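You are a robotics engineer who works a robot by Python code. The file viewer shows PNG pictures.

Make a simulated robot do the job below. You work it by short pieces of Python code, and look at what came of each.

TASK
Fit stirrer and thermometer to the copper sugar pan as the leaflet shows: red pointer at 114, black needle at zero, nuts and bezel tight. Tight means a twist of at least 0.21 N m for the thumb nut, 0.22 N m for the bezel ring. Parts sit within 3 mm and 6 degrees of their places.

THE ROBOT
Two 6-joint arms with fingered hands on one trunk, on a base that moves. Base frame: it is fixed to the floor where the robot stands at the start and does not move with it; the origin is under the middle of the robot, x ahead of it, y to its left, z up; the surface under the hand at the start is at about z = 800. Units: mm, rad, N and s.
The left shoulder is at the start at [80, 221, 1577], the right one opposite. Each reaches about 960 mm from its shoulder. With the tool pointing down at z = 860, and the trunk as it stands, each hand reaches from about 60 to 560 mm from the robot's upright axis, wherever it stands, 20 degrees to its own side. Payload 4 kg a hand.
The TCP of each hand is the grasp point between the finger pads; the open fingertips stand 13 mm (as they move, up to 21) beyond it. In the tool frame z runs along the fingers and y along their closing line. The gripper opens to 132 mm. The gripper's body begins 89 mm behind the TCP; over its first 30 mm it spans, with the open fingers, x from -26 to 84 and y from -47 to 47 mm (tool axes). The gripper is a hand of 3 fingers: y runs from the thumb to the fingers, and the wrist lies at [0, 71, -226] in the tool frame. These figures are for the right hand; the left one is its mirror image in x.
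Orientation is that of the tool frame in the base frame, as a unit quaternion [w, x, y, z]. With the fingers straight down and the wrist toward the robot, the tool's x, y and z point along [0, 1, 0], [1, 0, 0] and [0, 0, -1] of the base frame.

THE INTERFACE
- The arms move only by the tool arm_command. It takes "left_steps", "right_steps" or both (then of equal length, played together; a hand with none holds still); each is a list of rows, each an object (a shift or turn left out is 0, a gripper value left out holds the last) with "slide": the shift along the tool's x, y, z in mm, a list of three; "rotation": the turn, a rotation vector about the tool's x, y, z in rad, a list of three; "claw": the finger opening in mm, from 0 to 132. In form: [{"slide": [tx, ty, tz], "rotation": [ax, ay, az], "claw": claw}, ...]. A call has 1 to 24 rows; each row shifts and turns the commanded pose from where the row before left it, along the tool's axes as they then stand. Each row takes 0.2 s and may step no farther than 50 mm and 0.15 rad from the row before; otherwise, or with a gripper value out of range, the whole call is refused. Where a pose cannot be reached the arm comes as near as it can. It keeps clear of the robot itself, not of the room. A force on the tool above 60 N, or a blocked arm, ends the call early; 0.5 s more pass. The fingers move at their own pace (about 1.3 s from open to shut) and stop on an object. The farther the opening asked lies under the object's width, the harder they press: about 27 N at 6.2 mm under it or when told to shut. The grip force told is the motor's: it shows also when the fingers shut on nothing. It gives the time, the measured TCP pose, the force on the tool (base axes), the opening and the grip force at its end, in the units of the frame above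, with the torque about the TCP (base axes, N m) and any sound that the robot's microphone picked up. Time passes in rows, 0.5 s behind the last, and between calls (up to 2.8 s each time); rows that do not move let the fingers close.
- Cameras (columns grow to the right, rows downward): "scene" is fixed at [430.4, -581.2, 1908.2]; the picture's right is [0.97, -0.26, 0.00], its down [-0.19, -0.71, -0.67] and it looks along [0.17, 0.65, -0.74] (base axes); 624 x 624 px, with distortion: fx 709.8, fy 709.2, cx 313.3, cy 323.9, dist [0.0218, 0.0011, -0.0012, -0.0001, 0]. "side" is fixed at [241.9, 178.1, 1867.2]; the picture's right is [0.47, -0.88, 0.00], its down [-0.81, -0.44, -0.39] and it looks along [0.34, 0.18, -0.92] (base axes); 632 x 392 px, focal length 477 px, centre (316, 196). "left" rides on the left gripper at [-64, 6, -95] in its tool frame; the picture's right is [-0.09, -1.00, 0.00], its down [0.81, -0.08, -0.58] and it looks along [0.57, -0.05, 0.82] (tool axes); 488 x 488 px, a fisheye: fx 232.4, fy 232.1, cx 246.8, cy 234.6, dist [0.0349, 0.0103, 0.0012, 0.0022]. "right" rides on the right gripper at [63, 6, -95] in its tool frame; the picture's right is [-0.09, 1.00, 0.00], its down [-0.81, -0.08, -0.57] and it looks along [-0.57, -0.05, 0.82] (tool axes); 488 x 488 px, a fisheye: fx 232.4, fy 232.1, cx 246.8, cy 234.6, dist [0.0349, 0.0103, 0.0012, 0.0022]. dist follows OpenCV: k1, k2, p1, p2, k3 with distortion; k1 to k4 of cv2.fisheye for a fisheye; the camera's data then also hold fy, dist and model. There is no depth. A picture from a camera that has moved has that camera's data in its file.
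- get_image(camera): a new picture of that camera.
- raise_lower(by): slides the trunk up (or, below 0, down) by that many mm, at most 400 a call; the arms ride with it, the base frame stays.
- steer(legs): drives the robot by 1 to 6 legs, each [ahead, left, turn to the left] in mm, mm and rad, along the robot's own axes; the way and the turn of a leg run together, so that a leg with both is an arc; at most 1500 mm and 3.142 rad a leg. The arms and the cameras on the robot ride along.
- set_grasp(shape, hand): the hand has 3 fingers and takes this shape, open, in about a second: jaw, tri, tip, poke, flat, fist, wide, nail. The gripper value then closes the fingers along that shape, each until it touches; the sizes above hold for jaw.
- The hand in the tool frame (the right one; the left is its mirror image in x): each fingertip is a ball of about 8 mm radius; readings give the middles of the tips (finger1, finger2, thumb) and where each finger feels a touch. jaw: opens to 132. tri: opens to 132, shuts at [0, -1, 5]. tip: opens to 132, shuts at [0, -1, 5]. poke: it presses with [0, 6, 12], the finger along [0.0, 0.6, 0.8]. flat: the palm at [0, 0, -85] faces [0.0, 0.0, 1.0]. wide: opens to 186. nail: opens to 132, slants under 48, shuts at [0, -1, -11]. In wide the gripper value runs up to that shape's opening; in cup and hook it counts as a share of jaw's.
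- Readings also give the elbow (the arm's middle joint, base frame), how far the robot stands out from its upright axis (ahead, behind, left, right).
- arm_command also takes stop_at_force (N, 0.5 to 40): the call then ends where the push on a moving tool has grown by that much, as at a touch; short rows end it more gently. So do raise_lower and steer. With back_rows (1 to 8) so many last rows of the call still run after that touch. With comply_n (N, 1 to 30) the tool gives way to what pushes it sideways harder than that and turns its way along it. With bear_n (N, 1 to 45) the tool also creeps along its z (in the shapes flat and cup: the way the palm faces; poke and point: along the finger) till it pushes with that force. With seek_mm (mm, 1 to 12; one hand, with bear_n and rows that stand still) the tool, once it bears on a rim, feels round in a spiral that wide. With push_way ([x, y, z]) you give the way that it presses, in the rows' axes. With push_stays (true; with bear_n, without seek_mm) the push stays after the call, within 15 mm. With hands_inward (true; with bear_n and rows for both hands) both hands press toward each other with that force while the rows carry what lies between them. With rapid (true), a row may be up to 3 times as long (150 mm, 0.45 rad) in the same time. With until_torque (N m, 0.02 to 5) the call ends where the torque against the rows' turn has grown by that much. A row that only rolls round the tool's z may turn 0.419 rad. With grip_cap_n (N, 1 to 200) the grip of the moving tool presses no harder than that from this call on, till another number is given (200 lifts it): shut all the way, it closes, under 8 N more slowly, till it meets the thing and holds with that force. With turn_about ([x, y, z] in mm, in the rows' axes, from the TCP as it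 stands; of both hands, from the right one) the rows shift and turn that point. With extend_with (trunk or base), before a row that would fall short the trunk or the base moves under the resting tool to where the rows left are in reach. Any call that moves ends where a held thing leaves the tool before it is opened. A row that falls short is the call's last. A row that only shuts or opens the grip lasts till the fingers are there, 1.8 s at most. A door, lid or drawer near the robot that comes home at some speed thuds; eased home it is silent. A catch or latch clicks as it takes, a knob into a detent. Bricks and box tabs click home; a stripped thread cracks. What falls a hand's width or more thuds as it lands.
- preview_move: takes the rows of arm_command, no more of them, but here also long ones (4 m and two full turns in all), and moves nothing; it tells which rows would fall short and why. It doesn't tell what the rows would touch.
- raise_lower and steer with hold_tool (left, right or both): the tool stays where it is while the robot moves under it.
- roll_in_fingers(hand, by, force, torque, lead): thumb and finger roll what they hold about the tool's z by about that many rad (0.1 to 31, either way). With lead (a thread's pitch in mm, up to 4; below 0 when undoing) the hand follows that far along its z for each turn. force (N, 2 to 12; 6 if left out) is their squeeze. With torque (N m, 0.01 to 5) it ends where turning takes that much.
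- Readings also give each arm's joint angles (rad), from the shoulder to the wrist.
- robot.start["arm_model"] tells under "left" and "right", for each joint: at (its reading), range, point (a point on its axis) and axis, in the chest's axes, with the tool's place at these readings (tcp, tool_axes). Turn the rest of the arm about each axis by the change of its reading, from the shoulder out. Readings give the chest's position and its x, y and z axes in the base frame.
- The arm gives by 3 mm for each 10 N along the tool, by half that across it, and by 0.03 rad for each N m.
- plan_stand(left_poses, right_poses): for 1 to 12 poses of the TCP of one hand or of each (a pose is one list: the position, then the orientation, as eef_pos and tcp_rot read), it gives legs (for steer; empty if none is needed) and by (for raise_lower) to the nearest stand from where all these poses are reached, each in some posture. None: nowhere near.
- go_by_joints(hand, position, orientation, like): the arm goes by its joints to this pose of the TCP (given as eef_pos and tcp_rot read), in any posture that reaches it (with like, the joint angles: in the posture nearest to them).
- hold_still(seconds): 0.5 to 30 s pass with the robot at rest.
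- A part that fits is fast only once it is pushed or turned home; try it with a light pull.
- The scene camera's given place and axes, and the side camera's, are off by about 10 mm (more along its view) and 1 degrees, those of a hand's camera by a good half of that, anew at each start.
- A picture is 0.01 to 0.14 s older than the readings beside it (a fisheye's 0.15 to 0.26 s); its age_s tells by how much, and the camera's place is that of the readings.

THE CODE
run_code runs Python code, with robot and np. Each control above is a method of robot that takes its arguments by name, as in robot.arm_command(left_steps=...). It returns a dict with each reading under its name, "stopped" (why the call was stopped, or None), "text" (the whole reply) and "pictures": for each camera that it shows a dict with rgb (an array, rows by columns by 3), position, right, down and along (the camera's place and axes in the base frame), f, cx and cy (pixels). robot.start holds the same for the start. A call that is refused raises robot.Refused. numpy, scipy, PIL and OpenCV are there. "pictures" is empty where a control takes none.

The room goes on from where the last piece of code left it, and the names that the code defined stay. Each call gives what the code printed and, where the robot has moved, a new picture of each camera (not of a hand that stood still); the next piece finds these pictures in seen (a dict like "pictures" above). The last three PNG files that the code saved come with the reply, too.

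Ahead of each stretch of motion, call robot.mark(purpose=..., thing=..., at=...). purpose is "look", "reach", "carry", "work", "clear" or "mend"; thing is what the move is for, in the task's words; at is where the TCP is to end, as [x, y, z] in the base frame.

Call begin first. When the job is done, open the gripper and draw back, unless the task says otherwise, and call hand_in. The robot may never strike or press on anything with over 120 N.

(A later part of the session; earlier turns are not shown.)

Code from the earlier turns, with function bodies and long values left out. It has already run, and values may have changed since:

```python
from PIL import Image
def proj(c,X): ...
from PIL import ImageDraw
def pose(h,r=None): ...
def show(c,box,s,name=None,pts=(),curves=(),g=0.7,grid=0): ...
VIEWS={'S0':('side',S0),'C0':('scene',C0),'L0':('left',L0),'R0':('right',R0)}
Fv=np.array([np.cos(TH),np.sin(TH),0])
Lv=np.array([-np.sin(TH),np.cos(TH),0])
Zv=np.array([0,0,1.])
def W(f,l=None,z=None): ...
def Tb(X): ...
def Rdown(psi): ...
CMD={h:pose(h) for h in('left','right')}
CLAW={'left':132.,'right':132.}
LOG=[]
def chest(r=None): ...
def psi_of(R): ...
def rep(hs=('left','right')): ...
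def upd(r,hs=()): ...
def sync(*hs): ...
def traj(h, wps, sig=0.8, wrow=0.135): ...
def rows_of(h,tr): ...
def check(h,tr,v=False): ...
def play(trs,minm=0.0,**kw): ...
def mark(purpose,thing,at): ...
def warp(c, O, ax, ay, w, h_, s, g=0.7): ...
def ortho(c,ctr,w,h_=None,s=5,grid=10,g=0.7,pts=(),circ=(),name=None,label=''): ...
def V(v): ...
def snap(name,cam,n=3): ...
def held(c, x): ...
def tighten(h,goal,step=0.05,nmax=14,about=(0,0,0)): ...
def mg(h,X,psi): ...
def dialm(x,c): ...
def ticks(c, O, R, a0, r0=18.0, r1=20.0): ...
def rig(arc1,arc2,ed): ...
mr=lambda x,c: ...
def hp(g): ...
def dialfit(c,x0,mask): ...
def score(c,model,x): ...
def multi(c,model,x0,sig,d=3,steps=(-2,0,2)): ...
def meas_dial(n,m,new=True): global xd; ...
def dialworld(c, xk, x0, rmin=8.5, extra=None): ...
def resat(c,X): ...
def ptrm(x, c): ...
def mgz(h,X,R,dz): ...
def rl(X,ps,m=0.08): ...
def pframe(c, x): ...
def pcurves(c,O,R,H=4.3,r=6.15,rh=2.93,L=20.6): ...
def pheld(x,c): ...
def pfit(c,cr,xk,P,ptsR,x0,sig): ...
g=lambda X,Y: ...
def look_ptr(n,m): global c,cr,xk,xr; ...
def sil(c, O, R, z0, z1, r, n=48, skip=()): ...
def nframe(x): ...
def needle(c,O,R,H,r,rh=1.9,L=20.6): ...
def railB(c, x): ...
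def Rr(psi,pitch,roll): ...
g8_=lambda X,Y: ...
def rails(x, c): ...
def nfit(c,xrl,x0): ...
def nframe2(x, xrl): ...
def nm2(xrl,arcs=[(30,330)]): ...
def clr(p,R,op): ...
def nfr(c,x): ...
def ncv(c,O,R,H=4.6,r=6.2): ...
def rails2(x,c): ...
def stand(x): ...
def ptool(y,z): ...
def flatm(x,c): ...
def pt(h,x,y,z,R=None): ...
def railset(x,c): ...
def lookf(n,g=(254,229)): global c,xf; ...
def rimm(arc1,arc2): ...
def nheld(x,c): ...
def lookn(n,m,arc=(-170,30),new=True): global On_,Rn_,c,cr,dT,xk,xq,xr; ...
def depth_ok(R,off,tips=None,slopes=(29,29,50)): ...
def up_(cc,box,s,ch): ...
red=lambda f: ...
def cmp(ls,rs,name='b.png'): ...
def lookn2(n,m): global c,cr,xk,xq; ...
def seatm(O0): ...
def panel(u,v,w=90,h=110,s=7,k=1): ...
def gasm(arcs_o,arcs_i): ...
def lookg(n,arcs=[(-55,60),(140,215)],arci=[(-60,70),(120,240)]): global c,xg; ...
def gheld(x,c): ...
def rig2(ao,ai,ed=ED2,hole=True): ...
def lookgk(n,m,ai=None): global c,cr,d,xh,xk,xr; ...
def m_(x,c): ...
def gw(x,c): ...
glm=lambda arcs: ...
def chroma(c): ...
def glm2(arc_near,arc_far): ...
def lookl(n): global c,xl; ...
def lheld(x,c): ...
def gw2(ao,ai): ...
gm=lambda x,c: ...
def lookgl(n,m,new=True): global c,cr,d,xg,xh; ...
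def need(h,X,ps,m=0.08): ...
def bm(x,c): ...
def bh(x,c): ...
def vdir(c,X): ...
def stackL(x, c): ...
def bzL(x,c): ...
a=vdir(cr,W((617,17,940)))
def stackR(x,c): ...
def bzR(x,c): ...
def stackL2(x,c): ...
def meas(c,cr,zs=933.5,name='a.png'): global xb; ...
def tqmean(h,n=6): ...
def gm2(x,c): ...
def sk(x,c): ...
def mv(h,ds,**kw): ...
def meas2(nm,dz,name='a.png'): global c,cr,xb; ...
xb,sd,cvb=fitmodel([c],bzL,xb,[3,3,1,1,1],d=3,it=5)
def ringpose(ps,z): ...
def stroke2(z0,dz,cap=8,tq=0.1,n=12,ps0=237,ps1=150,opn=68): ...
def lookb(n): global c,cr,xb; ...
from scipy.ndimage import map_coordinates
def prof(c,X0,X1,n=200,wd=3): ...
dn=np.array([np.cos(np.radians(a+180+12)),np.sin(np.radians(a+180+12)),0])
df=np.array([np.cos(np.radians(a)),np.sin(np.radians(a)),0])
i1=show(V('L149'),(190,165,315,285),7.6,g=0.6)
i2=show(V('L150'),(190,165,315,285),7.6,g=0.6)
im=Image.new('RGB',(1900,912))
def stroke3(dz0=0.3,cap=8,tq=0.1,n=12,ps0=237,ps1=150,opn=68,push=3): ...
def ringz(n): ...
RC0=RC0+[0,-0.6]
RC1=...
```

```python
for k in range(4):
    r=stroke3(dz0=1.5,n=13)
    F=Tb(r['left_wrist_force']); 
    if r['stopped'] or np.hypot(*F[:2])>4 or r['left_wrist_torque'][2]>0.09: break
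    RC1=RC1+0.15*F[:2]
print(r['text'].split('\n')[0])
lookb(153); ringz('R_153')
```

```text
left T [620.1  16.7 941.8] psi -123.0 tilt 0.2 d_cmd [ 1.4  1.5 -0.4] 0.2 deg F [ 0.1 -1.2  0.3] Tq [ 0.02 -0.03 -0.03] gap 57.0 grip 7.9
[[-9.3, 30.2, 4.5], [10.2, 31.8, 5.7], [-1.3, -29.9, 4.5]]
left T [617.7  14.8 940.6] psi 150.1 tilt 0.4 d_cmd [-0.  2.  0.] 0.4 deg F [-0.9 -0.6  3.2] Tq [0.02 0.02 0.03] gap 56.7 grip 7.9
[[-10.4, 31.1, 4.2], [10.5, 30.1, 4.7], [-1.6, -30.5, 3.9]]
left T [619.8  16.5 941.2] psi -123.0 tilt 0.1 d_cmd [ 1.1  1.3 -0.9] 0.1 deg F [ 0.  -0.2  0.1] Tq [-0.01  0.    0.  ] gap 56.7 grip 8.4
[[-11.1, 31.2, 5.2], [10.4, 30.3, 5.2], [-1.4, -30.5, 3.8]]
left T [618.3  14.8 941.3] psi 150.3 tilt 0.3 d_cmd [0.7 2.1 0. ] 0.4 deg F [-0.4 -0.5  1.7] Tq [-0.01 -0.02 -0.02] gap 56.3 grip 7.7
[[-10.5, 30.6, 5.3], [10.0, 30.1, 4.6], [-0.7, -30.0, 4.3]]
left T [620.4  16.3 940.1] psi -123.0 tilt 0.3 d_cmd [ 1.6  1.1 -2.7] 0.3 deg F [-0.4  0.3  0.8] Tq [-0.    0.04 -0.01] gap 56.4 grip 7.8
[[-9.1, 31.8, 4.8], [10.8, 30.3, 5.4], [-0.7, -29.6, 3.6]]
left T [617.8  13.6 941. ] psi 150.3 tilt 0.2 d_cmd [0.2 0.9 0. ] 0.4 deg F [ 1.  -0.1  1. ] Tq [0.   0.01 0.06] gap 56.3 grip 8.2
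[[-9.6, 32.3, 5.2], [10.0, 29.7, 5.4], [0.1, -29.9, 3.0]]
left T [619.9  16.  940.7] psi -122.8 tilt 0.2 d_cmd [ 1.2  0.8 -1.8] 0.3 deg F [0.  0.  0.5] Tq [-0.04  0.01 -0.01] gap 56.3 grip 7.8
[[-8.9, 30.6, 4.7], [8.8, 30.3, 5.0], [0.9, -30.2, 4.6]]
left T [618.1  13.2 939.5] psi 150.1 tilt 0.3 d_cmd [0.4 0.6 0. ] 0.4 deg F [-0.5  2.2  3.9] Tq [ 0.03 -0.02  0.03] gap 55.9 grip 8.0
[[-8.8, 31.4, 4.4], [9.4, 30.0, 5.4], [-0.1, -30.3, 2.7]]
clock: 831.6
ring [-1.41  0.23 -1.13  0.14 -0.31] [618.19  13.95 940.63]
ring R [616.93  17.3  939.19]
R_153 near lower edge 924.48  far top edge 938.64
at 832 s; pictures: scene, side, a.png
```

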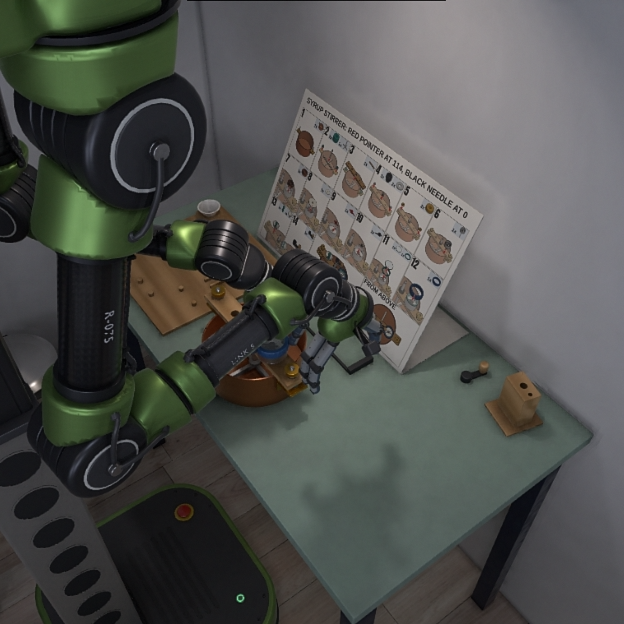

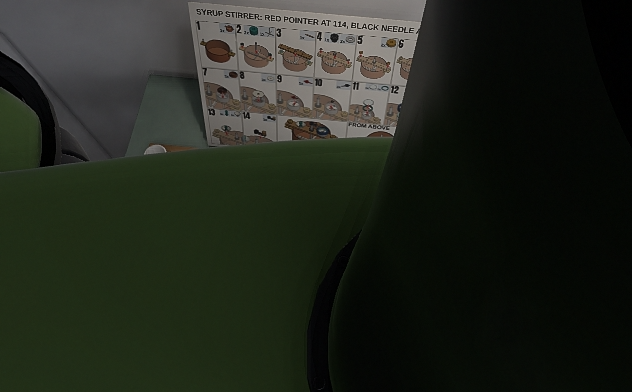

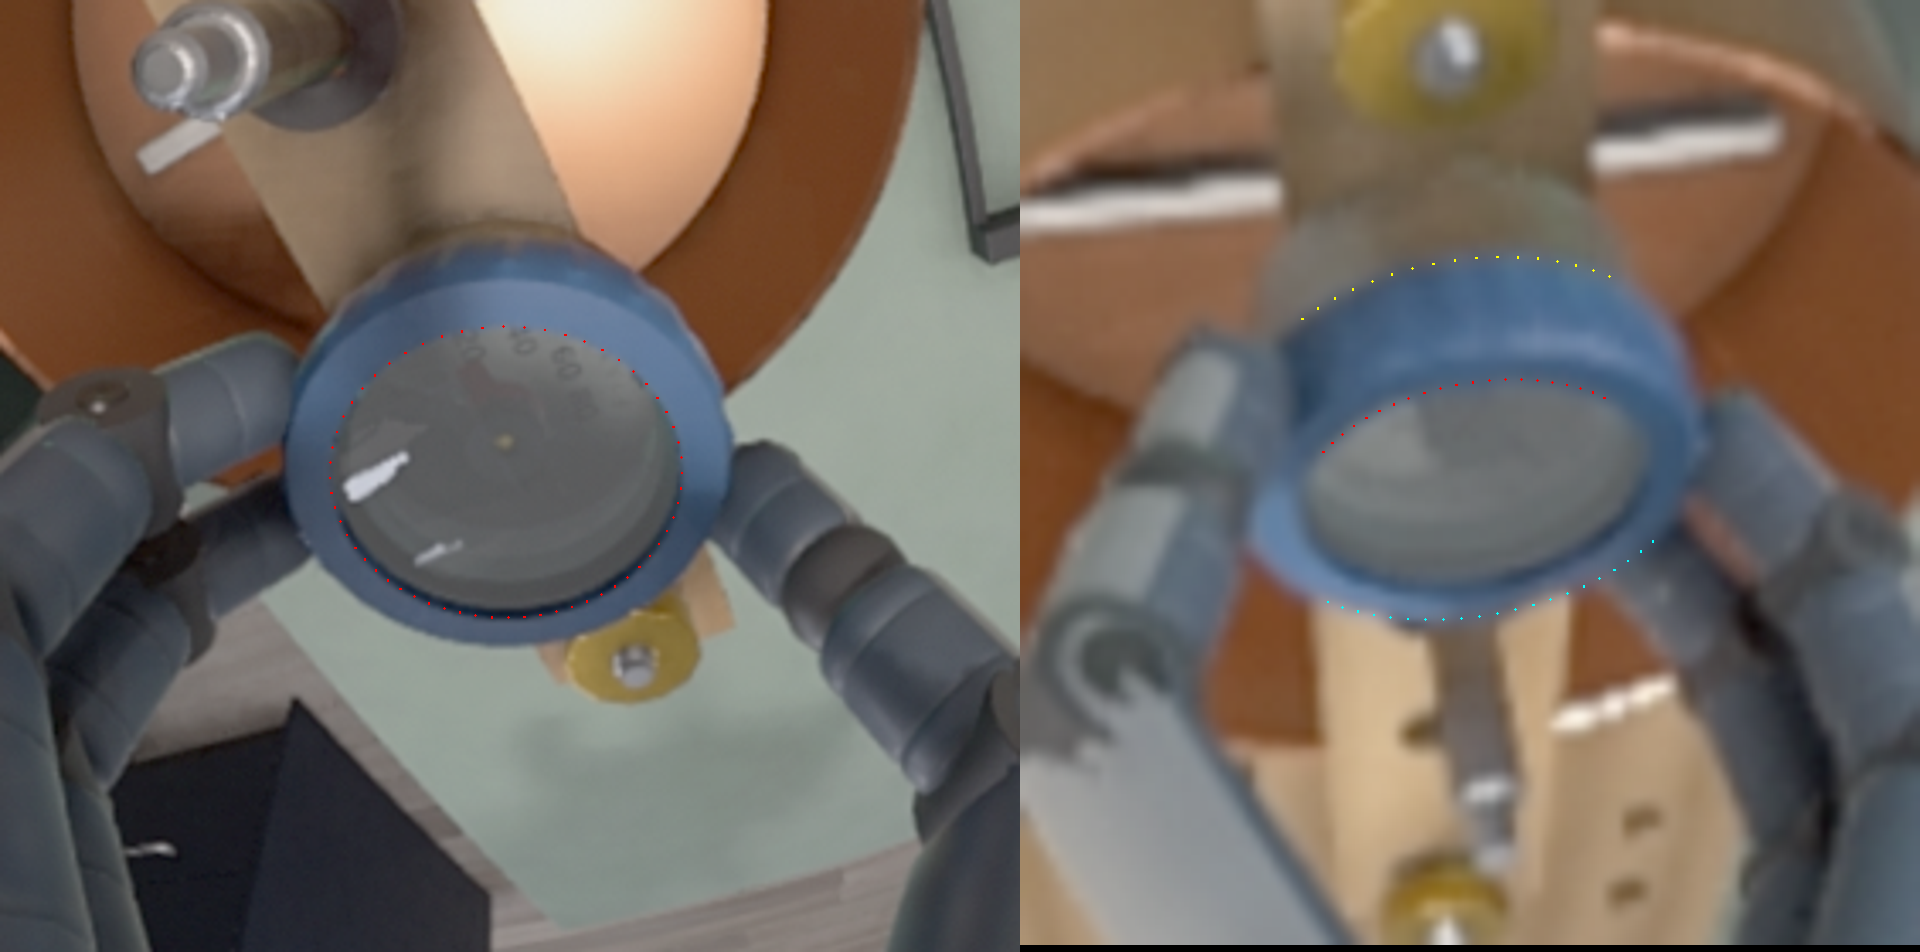

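```python
for k in range(3):
    r=stroke3(dz0=1.5,n=14,cap=10)
    F=Tb(r['left_wrist_force']); 
    if r['stopped'] or np.hypot(*F[:2])>4 or r['left_wrist_torque'][2]>0.09: break
    RC1=RC1+0.15*F[:2]
print(r['text'].split('\n')[0])
lookb(154); ringz('R_154')
```

```text
left T [619.7  15.4 939.1] psi -122.7 tilt 0.4 d_cmd [ 0.9  0.1 -1.9] 0.5 deg F [-0.2 -0.3  0. ] Tq [-0.01 -0.01  0.03] gap 55.2 grip 9.7
[[-10.0, 30.4, 5.3], [9.5, 29.5, 4.7], [0.8, -30.7, 4.2]]
left T [618.6  15.5 939.5] psi 150.1 tilt 0.3 d_cmd [0.9 2.6 0. ] 0.4 deg F [0.6 0.2 1.8] Tq [-0.01  0.04  0.04] gap 55.2 grip 9.6
[[-10.0, 29.9, 5.1], [9.2, 30.5, 4.6], [0.9, -30.0, 3.5]]
left T [619.1  16.5 941. ] psi -122.7 tilt 0.2 d_cmd [0.3 1.3 0. ] 0.4 deg F [-0.2 -0.3  0.1] Tq [-0.04 -0.02  0.06] gap 56.1 grip 10.2
[[-9.8, 31.3, 5.1], [10.2, 31.1, 4.8], [1.6, -30.4, 3.9]]
left T [617.2  14.6 938.5] psi 150.5 tilt 0.3 d_cmd [-0.5  1.6  0. ] 0.5 deg F [-0.4 -0.1  3.8] Tq [0.03 0.06 0.04] gap 55.8 grip 10.0
[[-9.8, 30.3, 5.3], [9.1, 31.7, 4.8], [1.3, -30.2, 3.9]]
left T [618.9  17.2 939.4] psi -122.6 tilt 0.5 d_cmd [ 0.2  2.  -0.6] 0.6 deg F [ 0.3  0.2 -0.4] Tq [-0.03 -0.01  0.02] gap 56.0 grip 10.1
[[-10.2, 30.8, 4.8], [11.0, 31.3, 5.2], [0.6, -30.2, 3.9]]
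STOPPED: stopped in row 12 (left hand): the torque grew by the amount asked; the commanded pose is now the measured one
left T [619.8  16.3 939.1] psi 168.6 tilt 0.4 d_cmd [1.9 3.  0. ] 0.4 deg F [ 1.1 -0.2  1.1] Tq [ 0.04 -0.01 -0.01] gap 56.3 grip 9.6
[[-9.8, 30.1, 5.3], [11.0, 29.9, 4.5], [0.7, -31.7, 3.6]]
clock: 853.4
ring [ 0.51  0.21 -1.42  0.52 -0.23] [617.67  12.87 940.52]
ring R [616.98  17.3  938.07]
R_154 near lower edge 923.11  far top edge 938.81
at 853 s; pictures: scene, left, side, a.png
```

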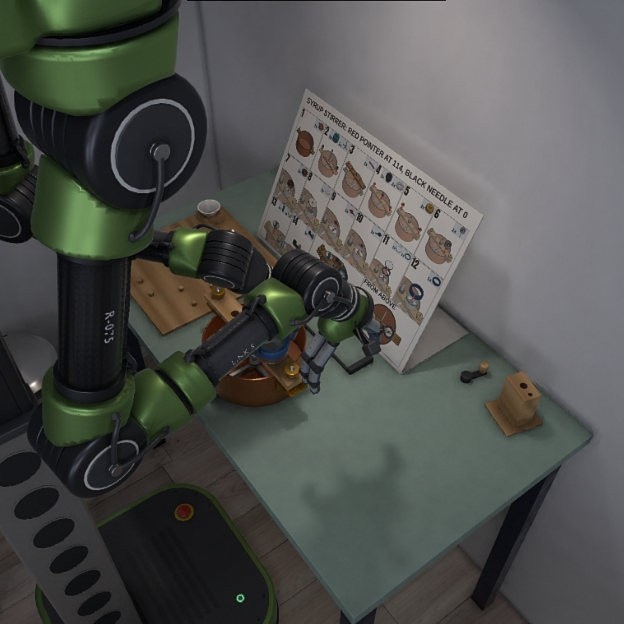

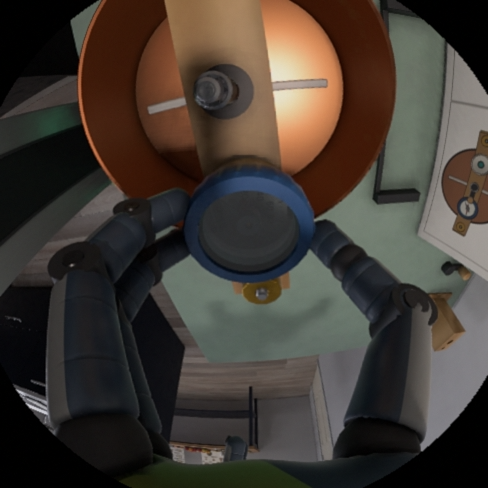

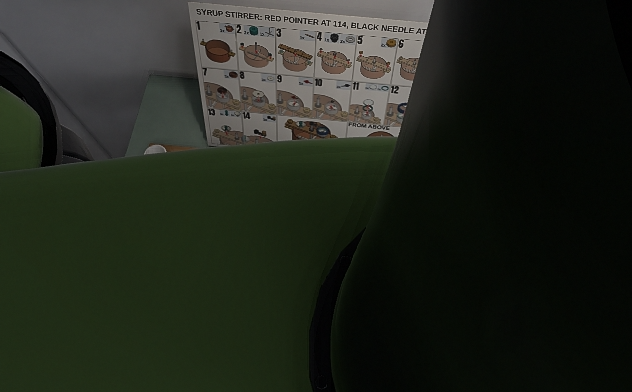

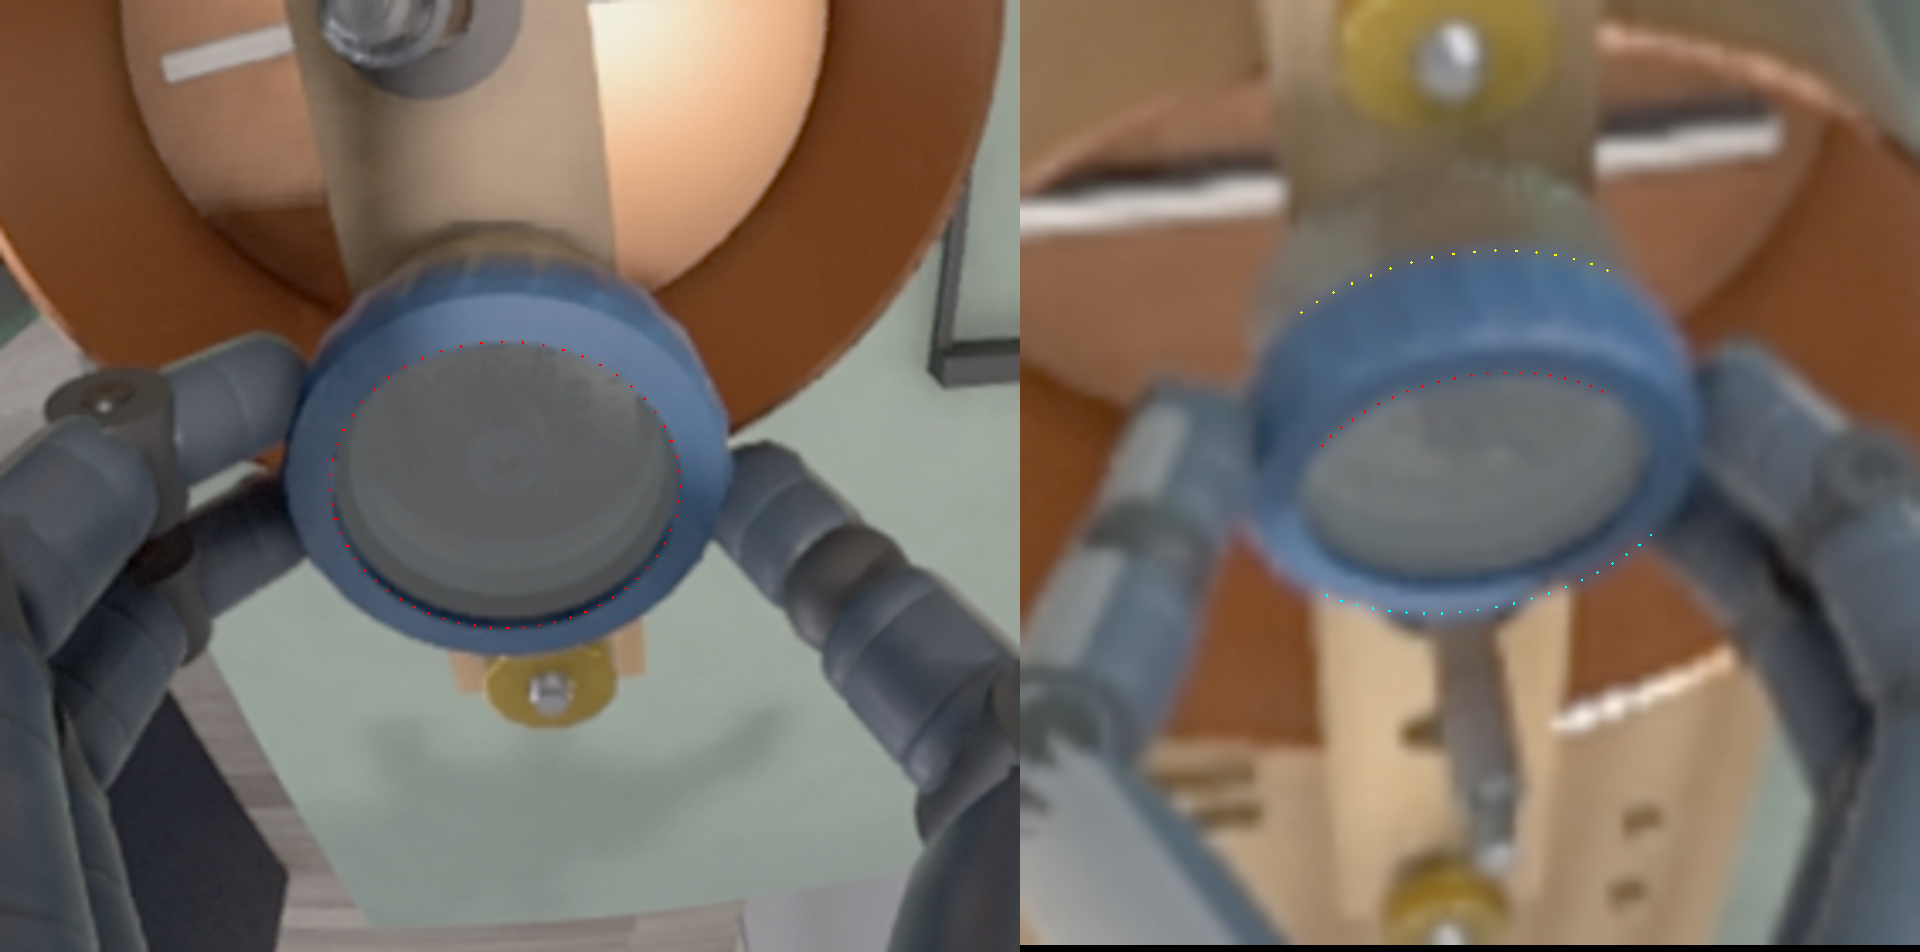

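```python
sync('left')
r=upd(robot.arm_command(left_steps=[{'slide':[0,0,1.2],'claw':0},{}],grip_cap_n=15)); CMD['left']=(CMD['left'][0]-Zv*1.2,CMD['left'][1]); rep(('left',))
T=tighten('left',0.29,step=0.04,nmax=8)
F,Tq=tqmean('left',3)
lookb(155)
```

```text
left T [620.1  15.9 938.9] psi 168.6 tilt 0.3 d_cmd [ 0.3 -0.4  1. ] 0.1 deg F [0.5 1.4 3.8] Tq [-0.01  0.04  0.04] gap 55.7 grip 15.4
psi 166.4 Tz 0.17 [ 0.3 -0.1  2. ] 15.2 []
psi 164.1 Tz 0.22 [-0.6  0.1  0.6] 15.4 []
psi 161.7 Tz 0.25 [ 0.6 -0.7  3. ] 14.6 []
psi 159.5 Tz 0.22 [1.3 0.6 3.5] 15.0 []
psi 157.2 Tz 0.27 [ 1.1 -0.1  1.9] 15.2 []
psi 154.9 Tz 0.27 [-0.6 -1.8  1.4] 15.4 []
psi 152.7 Tz 0.28 [ 0.4 -1.   3.2] 14.4 []
psi 150.5 Tz 0.33 [ 0.3 -1.5  4.7] 15.3 []
F [-0.03 -1.64  3.45] T [-0.01  0.01  0.31] sd [0.01 0.01 0.01]
ring [ 0.62  0.31 -1.62  0.24 -0.37] [619.27  15.9  939.53]
ring R [617.19  17.3  938.  ]
at 862 s; pictures: scene, left, side, a.png
```

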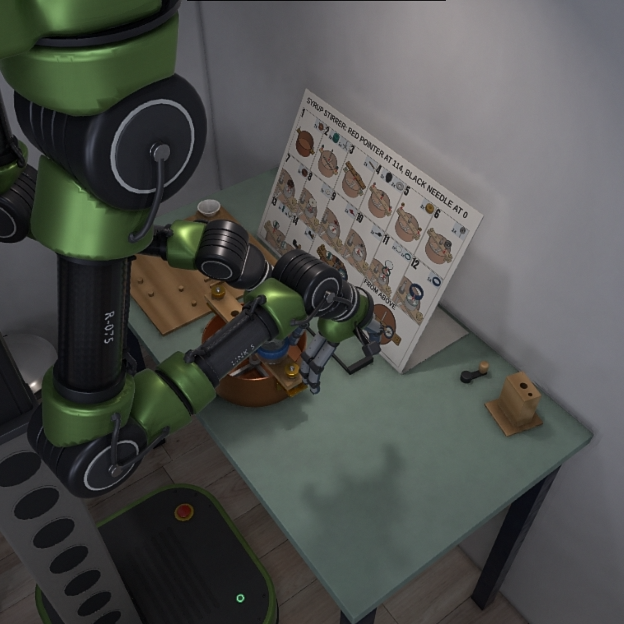

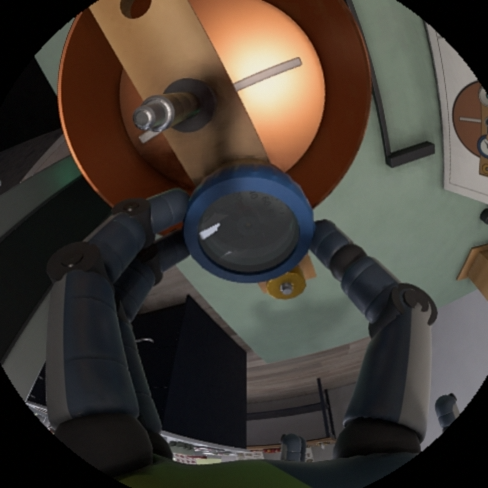

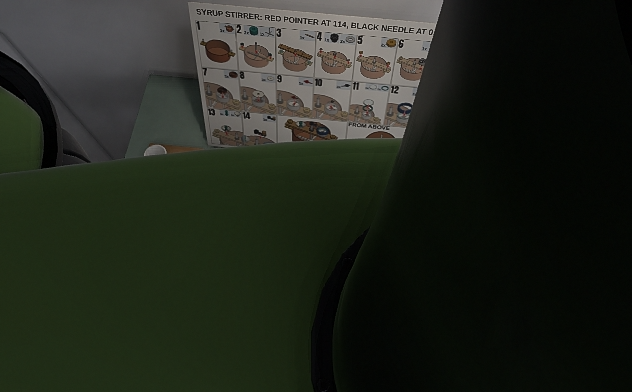

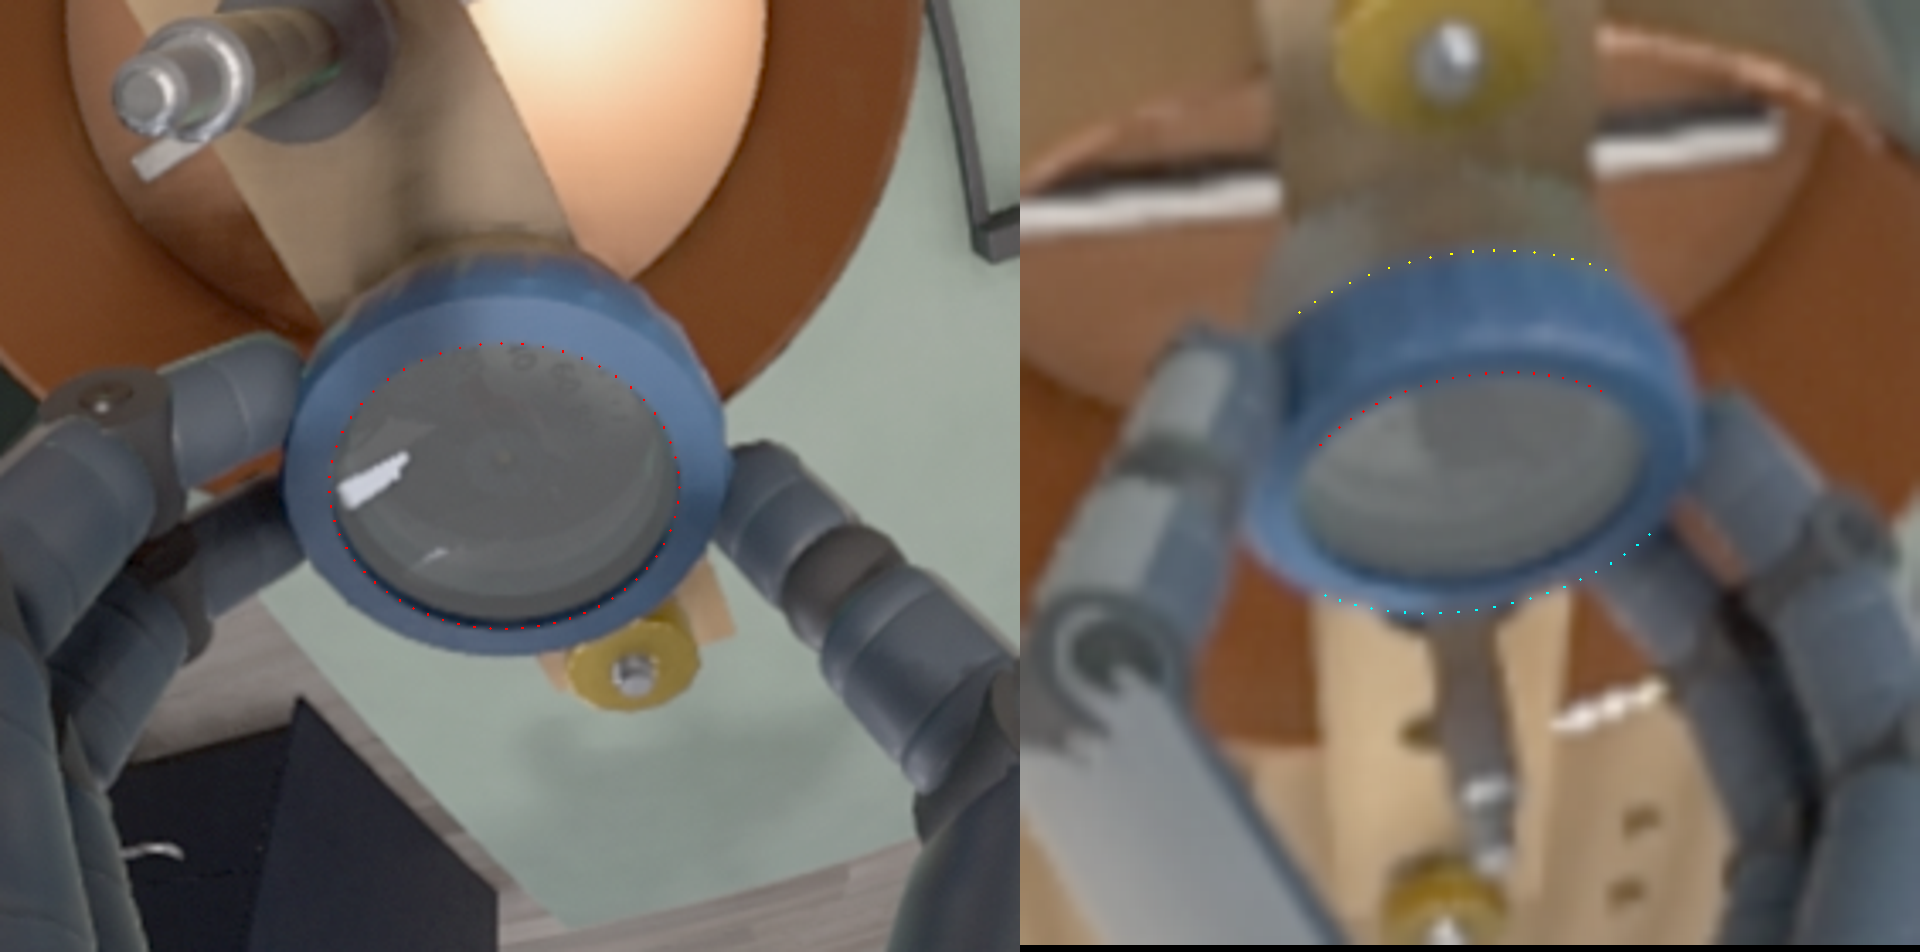

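```python
c=snap('L156','left',16)
def stretch(c,ctr,w,s,rmax=21,name=None):
    a_=np.array(warp(c,W(ctr),-Lv,Fv,w,w,s,1.0)).astype(float)
    n=a_.shape[0]; yy,xx=np.mgrid[:n,:n]; m=np.hypot(xx-n/2,yy-n/2)<rmax*s*0.75
    lo,hi=np.percentile(a_[m],[1,90]); md=np.median(a_[m],0); b=(a_-md)/(max(hi-lo,4)*1.2)*255+128
    im=Image.fromarray(np.clip(b,0,255).astype(np.uint8)); return im
Oc=Tb(held(c,xb)[0]); print(Oc)
i1=stretch(c,(Oc[0],Oc[1],Oc[2]-15),56,16); i1.save('a.png')
pc,Rc=chest()
print('     ',' '.join('%5d'%p for p in range(90,340,15)))
for dz in (0,-30,-60,-90):
    print('%5d'%dz,' '.join('%5.2f'%mg('left',(777,519,850-dz),p)[0] for p in range(90,340,15)),'funnel')
    print('%5d'%dz,' '.join('%5.2f'%mg('left',(776,313,858-dz),p)[0] for p in range(90,340,15)),'plug')
    print('%5d'%dz,' '.join('%5.2f'%mg('left',(617,140,965-dz),p)[0] for p in range(90,340,15)),'hole')
X=W((777,519,840)); cand=[]
for n,(cam,c_) in VIEWS.items():
    if cam!='left': continue
    c_=V(n); d=X-c_['position']; uv=proj(c_,X[None])[0]
    if np.linalg.norm(d)<230 and 20<uv[0]<470 and 20<uv[1]<440: cand.append((n,round(np.linalg.norm(d)),Tb(c_['position']).round(0).tolist(),uv.round(0).tolist()))
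print(cand)
```

```text
[619.27  15.9  939.53]
         90   105   120   135   150   165   180   195   210   225   240   255   270   285   300   315   330
    0 -1.00 -1.00  0.05  0.18  0.30  0.41  0.50  0.45 -0.08  0.35  0.51  0.43  0.33  0.21  0.08 -1.00 -1.00 funnel
    0  0.51  0.65  0.78  0.88  0.94  0.58  0.12  0.13  0.59  0.94  0.88  0.77  0.65  0.51  0.40  0.31  0.25 plug
    0  0.52  0.62  0.59  0.45  0.03  0.14  0.54  0.60  0.63  0.48  0.31  0.15  0.00 -0.12 -0.22 -0.28 -0.32 hole
  -30  0.01  0.13  0.26  0.39  0.52  0.63  0.72  0.39 -0.09  0.29  0.70  0.65  0.55  0.42  0.29  0.16  0.04 funnel
  -30  0.43  0.57  0.73  0.90  0.87  0.52  0.09  0.10  0.53  0.87  0.90  0.73  0.57  0.42  0.30  0.20  0.13 plug
  -30  0.46  0.53  0.50  0.41  0.02  0.12  0.48  0.51  0.54  0.41  0.24  0.08 -0.07 -0.19 -0.30 -0.37 -0.40 hole
  -60  0.21  0.33  0.46  0.60  0.73  0.85  0.71  0.34 -0.09  0.25  0.64  0.87  0.76  0.63  0.49  0.36  0.23 funnel
  -60  0.35  0.50  0.66  0.83  0.81  0.47  0.07  0.08  0.48  0.81  0.82  0.65  0.49  0.35  0.21  0.11  0.02 plug
  -60  0.39  0.44  0.41  0.38  0.01  0.10  0.40  0.42  0.45  0.35  0.17  0.01 -0.14 -0.27 -0.37 -0.45 -0.49 hole
  -90  0.20  0.30  0.43  0.57  0.73  0.88  0.65  0.30 -0.10  0.22  0.59  0.89  0.76  0.61  0.46  0.33  0.22 funnel
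  -90  0.27  0.43  0.59  0.75  0.75  0.43  0.06  0.07  0.44  0.76  0.75  0.58  0.42  0.27  0.14  0.02 -0.07 plug
  -90  0.32  0.36  0.33  0.31 -0.00  0.09  0.32  0.34  0.37  0.28  0.11 -0.06 -0.21 -0.34 -0.45 -0.54 -0.58 hole
[('L3', 164, [651.0, 491.0, 941.0], [223.0, 301.0]), ('L4', 148, [652.0, 489.0, 914.0], [224.0, 336.0]), ('L14', 121, [753.0, 479.0, 951.0], [347.0, 74.0]), ('L15', 96, [753.0, 479.0, 923.0], [377.0, 71.0]), ('L68', 207, [764.0, 328.0, 920.0], [99.0, 337.0]), ('L69', 199, [765.0, 329.0, 898.0], [90.0, 361.0]), ('L70', 209, [765.0, 329.0, 926.0], [102.0, 331.0]), ('L78', 168, [754.0, 374.0, 921.0], [446.0, 256.0]), ('L79', 162, [756.0, 370.0, 901.0], [470.0, 276.0]), ('L81', 171, [750.0, 370.0, 919.0], [446.0, 263.0]), ('L89', 111, [698.0, 530.0, 918.0], [468.0, 75.0]), ('L90', 111, [698.0, 530.0, 918.0], [468.0, 75.0]), ('L94', 81, [724.0, 525.0, 901.0], [387.0, 58.0]), ('L95', 95, [732.0, 519.0, 923.0], [364.0, 57.0]), ('L97', 75, [730.0, 527.0, 898.0], [395.0, 119.0]), ('L98', 83, [721.0, 520.0, 902.0], [427.0, 99.0]), ('L99', 76, [729.0, 521.0, 899.0], [413.0, 76.0]), ('L100', 75, [729.0, 521.0, 898.0], [416.0, 77.0]), ('L101', 74, [731.0, 517.0, 898.0], [406.0, 48.0]), ('L102', 74, [731.0, 517.0, 898.0], [406.0, 48.0]), ('L103', 78, [732.0, 517.0, 903.0], [395.0, 52.0]), ('L104', 74, [734.0, 518.0, 900.0], [397.0, 54.0]), ('L105', 72, [737.0, 520.0, 900.0], [387.0, 61.0]), ('L106', 72, [737.0, 520.0, 900.0], [387.0, 61.0]), ('L107', 77, [737.0, 520.0, 906.0], [376.0, 62.0])]
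at 862 s; pictures: a.png
```

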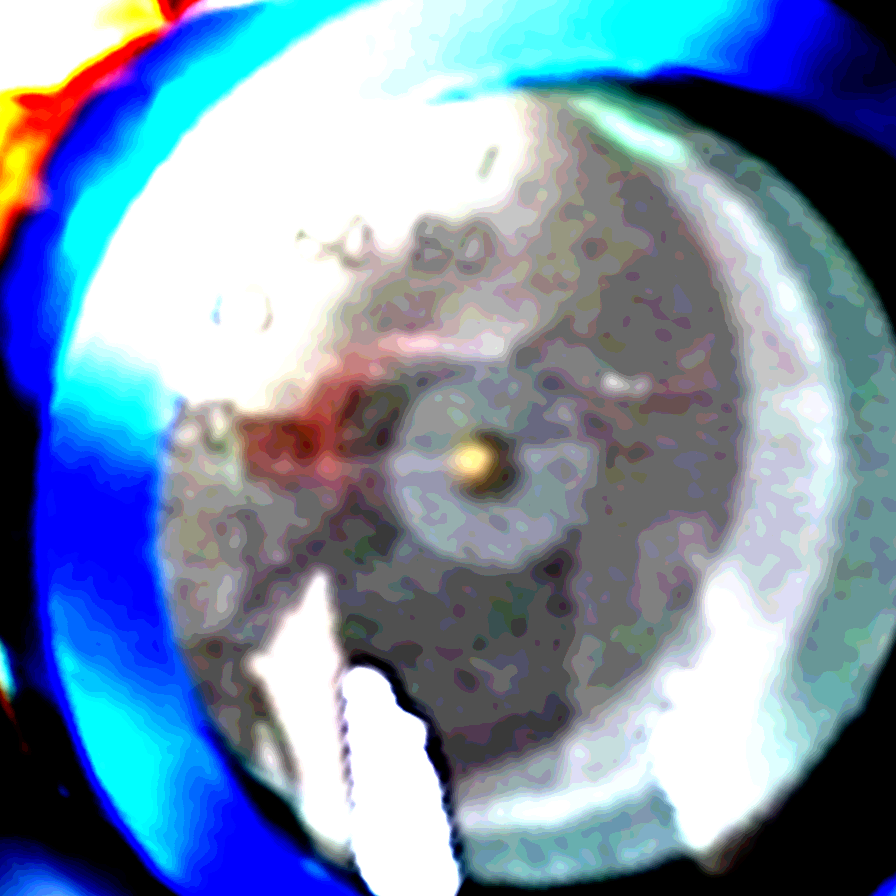

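```python
def crops(lst,X,name,s0=70,g=0.6,px=620,cols=3,curv=None):
    ims=[]
    for n in lst:
        c_=V(n); u,v=proj(c_,W(X)[None])[0]; s=s0*150/np.linalg.norm(W(X)-c_['position'])
        ims.append(show(c_,(u-s,v-s,u+s,v+s),px/2/s,g=g,curves=curv(c_) if curv else ()).resize((px,px)))
    im=Image.new('RGB',(px*cols,px*int(np.ceil(len(ims)/cols))))
    for i,a_ in enumerate(ims): im.paste(a_,((i%cols)*px,(i//cols)*px)); ImageDraw.Draw(im).text(((i%cols)*px+5,(i//cols)*px+5),lst[i],fill='yellow')
    im.save(name)
crops(['L3','L4','L14','L69','L79','L97'],(777,519,836),'a.png')
X=W((776,313,840)); cand=[]
for n,(cam,c_) in VIEWS.items():
    if cam!='left': continue
    c_=V(n); d=X-c_['position']; uv=proj(c_,X[None])[0]
    if np.linalg.norm(d)<200 and 20<uv[0]<470 and 20<uv[1]<440: cand.append((n,round(np.linalg.norm(d)),Tb(c_['position']).round(0).tolist(),uv.round(0).tolist()))
print(cand)
```

```text
[('L7', 106, [741.0, 331.0, 939.0], [287.0, 171.0]), ('L15', 187, [753.0, 479.0, 923.0], [109.0, 319.0]), ('L21', 117, [750.0, 381.0, 931.0], [142.0, 216.0]), ('L22', 95, [746.0, 334.0, 927.0], [170.0, 150.0]), ('L23', 69, [747.0, 334.0, 899.0], [142.0, 176.0]), ('L24', 69, [747.0, 334.0, 898.0], [142.0, 176.0]), ('L25', 90, [747.0, 334.0, 922.0], [167.0, 153.0]), ('L33', 156, [663.0, 352.0, 940.0], [352.0, 271.0]), ('L34', 143, [661.0, 351.0, 916.0], [367.0, 301.0]), ('L68', 82, [764.0, 328.0, 920.0], [234.0, 31.0]), ('L70', 88, [765.0, 329.0, 926.0], [236.0, 35.0]), ('L78', 103, [754.0, 374.0, 921.0], [67.0, 107.0]), ('L79', 86, [756.0, 370.0, 901.0], [38.0, 111.0]), ('L80', 84, [756.0, 370.0, 899.0], [34.0, 112.0]), ('L81', 101, [750.0, 370.0, 919.0], [71.0, 119.0])]
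at 862 s; pictures: a.png
```

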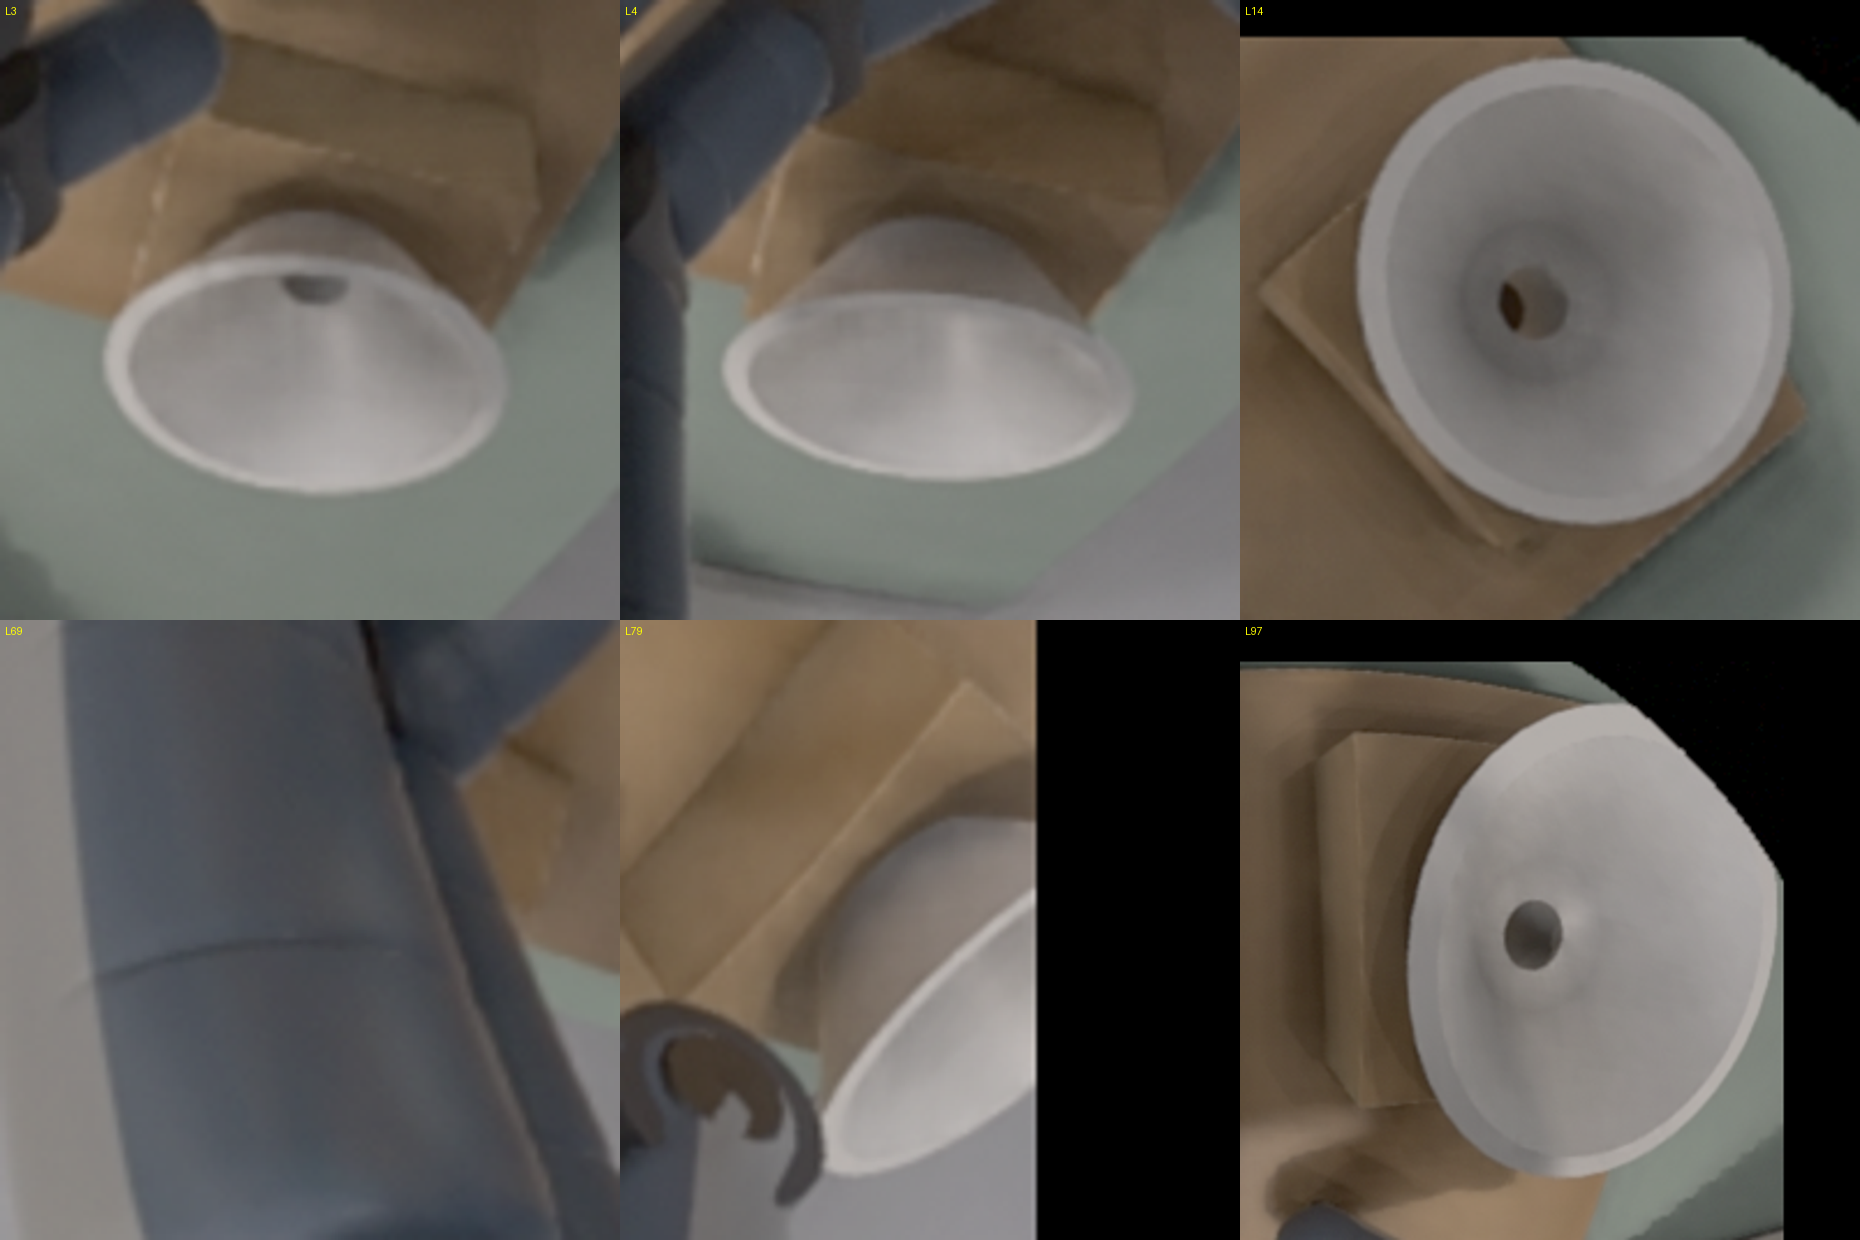

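```python
mark('clear','bezel ring',CMD['left'][0]+Zv*50)
r=upd(robot.arm_command(left_steps=[{'claw':68}],grip_cap_n=6)); CLAW['left']=68; rep(('left',))
PF=242
wps=[(W((619.5,15,972)),Rdown(153),12,68),(W((624,35,998)),Rdown(172),18,68),(W((645,110,1000)),Rdown(198),30,68)]
wps2=[(W((695,270,980)),Rdown(222),38,68),(W((755,450,930)),Rdown(238),38,68),(W((775,512,898)),Rdown(PF),22,68),(W((776.8,519.3,884)),Rdown(PF),10,68)]
tr=traj('left',wps+wps2); print(len(tr),check('left',tr))
k=7
r=play({'left':tr[:k]}) if False else None
mark('reach','funnel',W((776.8,519.3,853)))
r=play({'left':tr})
c=snap('L157','left'); cr=snap('R73','right'); show(c,(0,0,488,488),2.5,'a.png')
ortho(c,(776.8,519.3,848.5),100,100,9,name='b.png',circ=[(776.8,519.3,27)])
u,v=proj(cr,W((617,40,920))[None])[0]; show(cr,(u-80,v-80,u+80,v+80),6,'c.png',g=0.6)
```

```text
left T [619.5  16.  936.4] psi 149.8 tilt 0.2 d_cmd [-0.3 -0.3 -1.5] 0.6 deg F [-0.4  0.1 -0.5] Tq [-0.   -0.03  0.02] gap 66.7 grip 0.1
26 0.22162145520679388
left T [778.7 516.3 881. ] psi -118.3 tilt 0.1 d_cmd [ 1.9 -3.  -3. ] 0.3 deg F [-0.6  0.  -1. ] Tq [-0.01 -0.01  0.04] gap 67.1 grip 0.2
at 870 s; pictures: scene, left, side, a.png, b.png, c.png
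```

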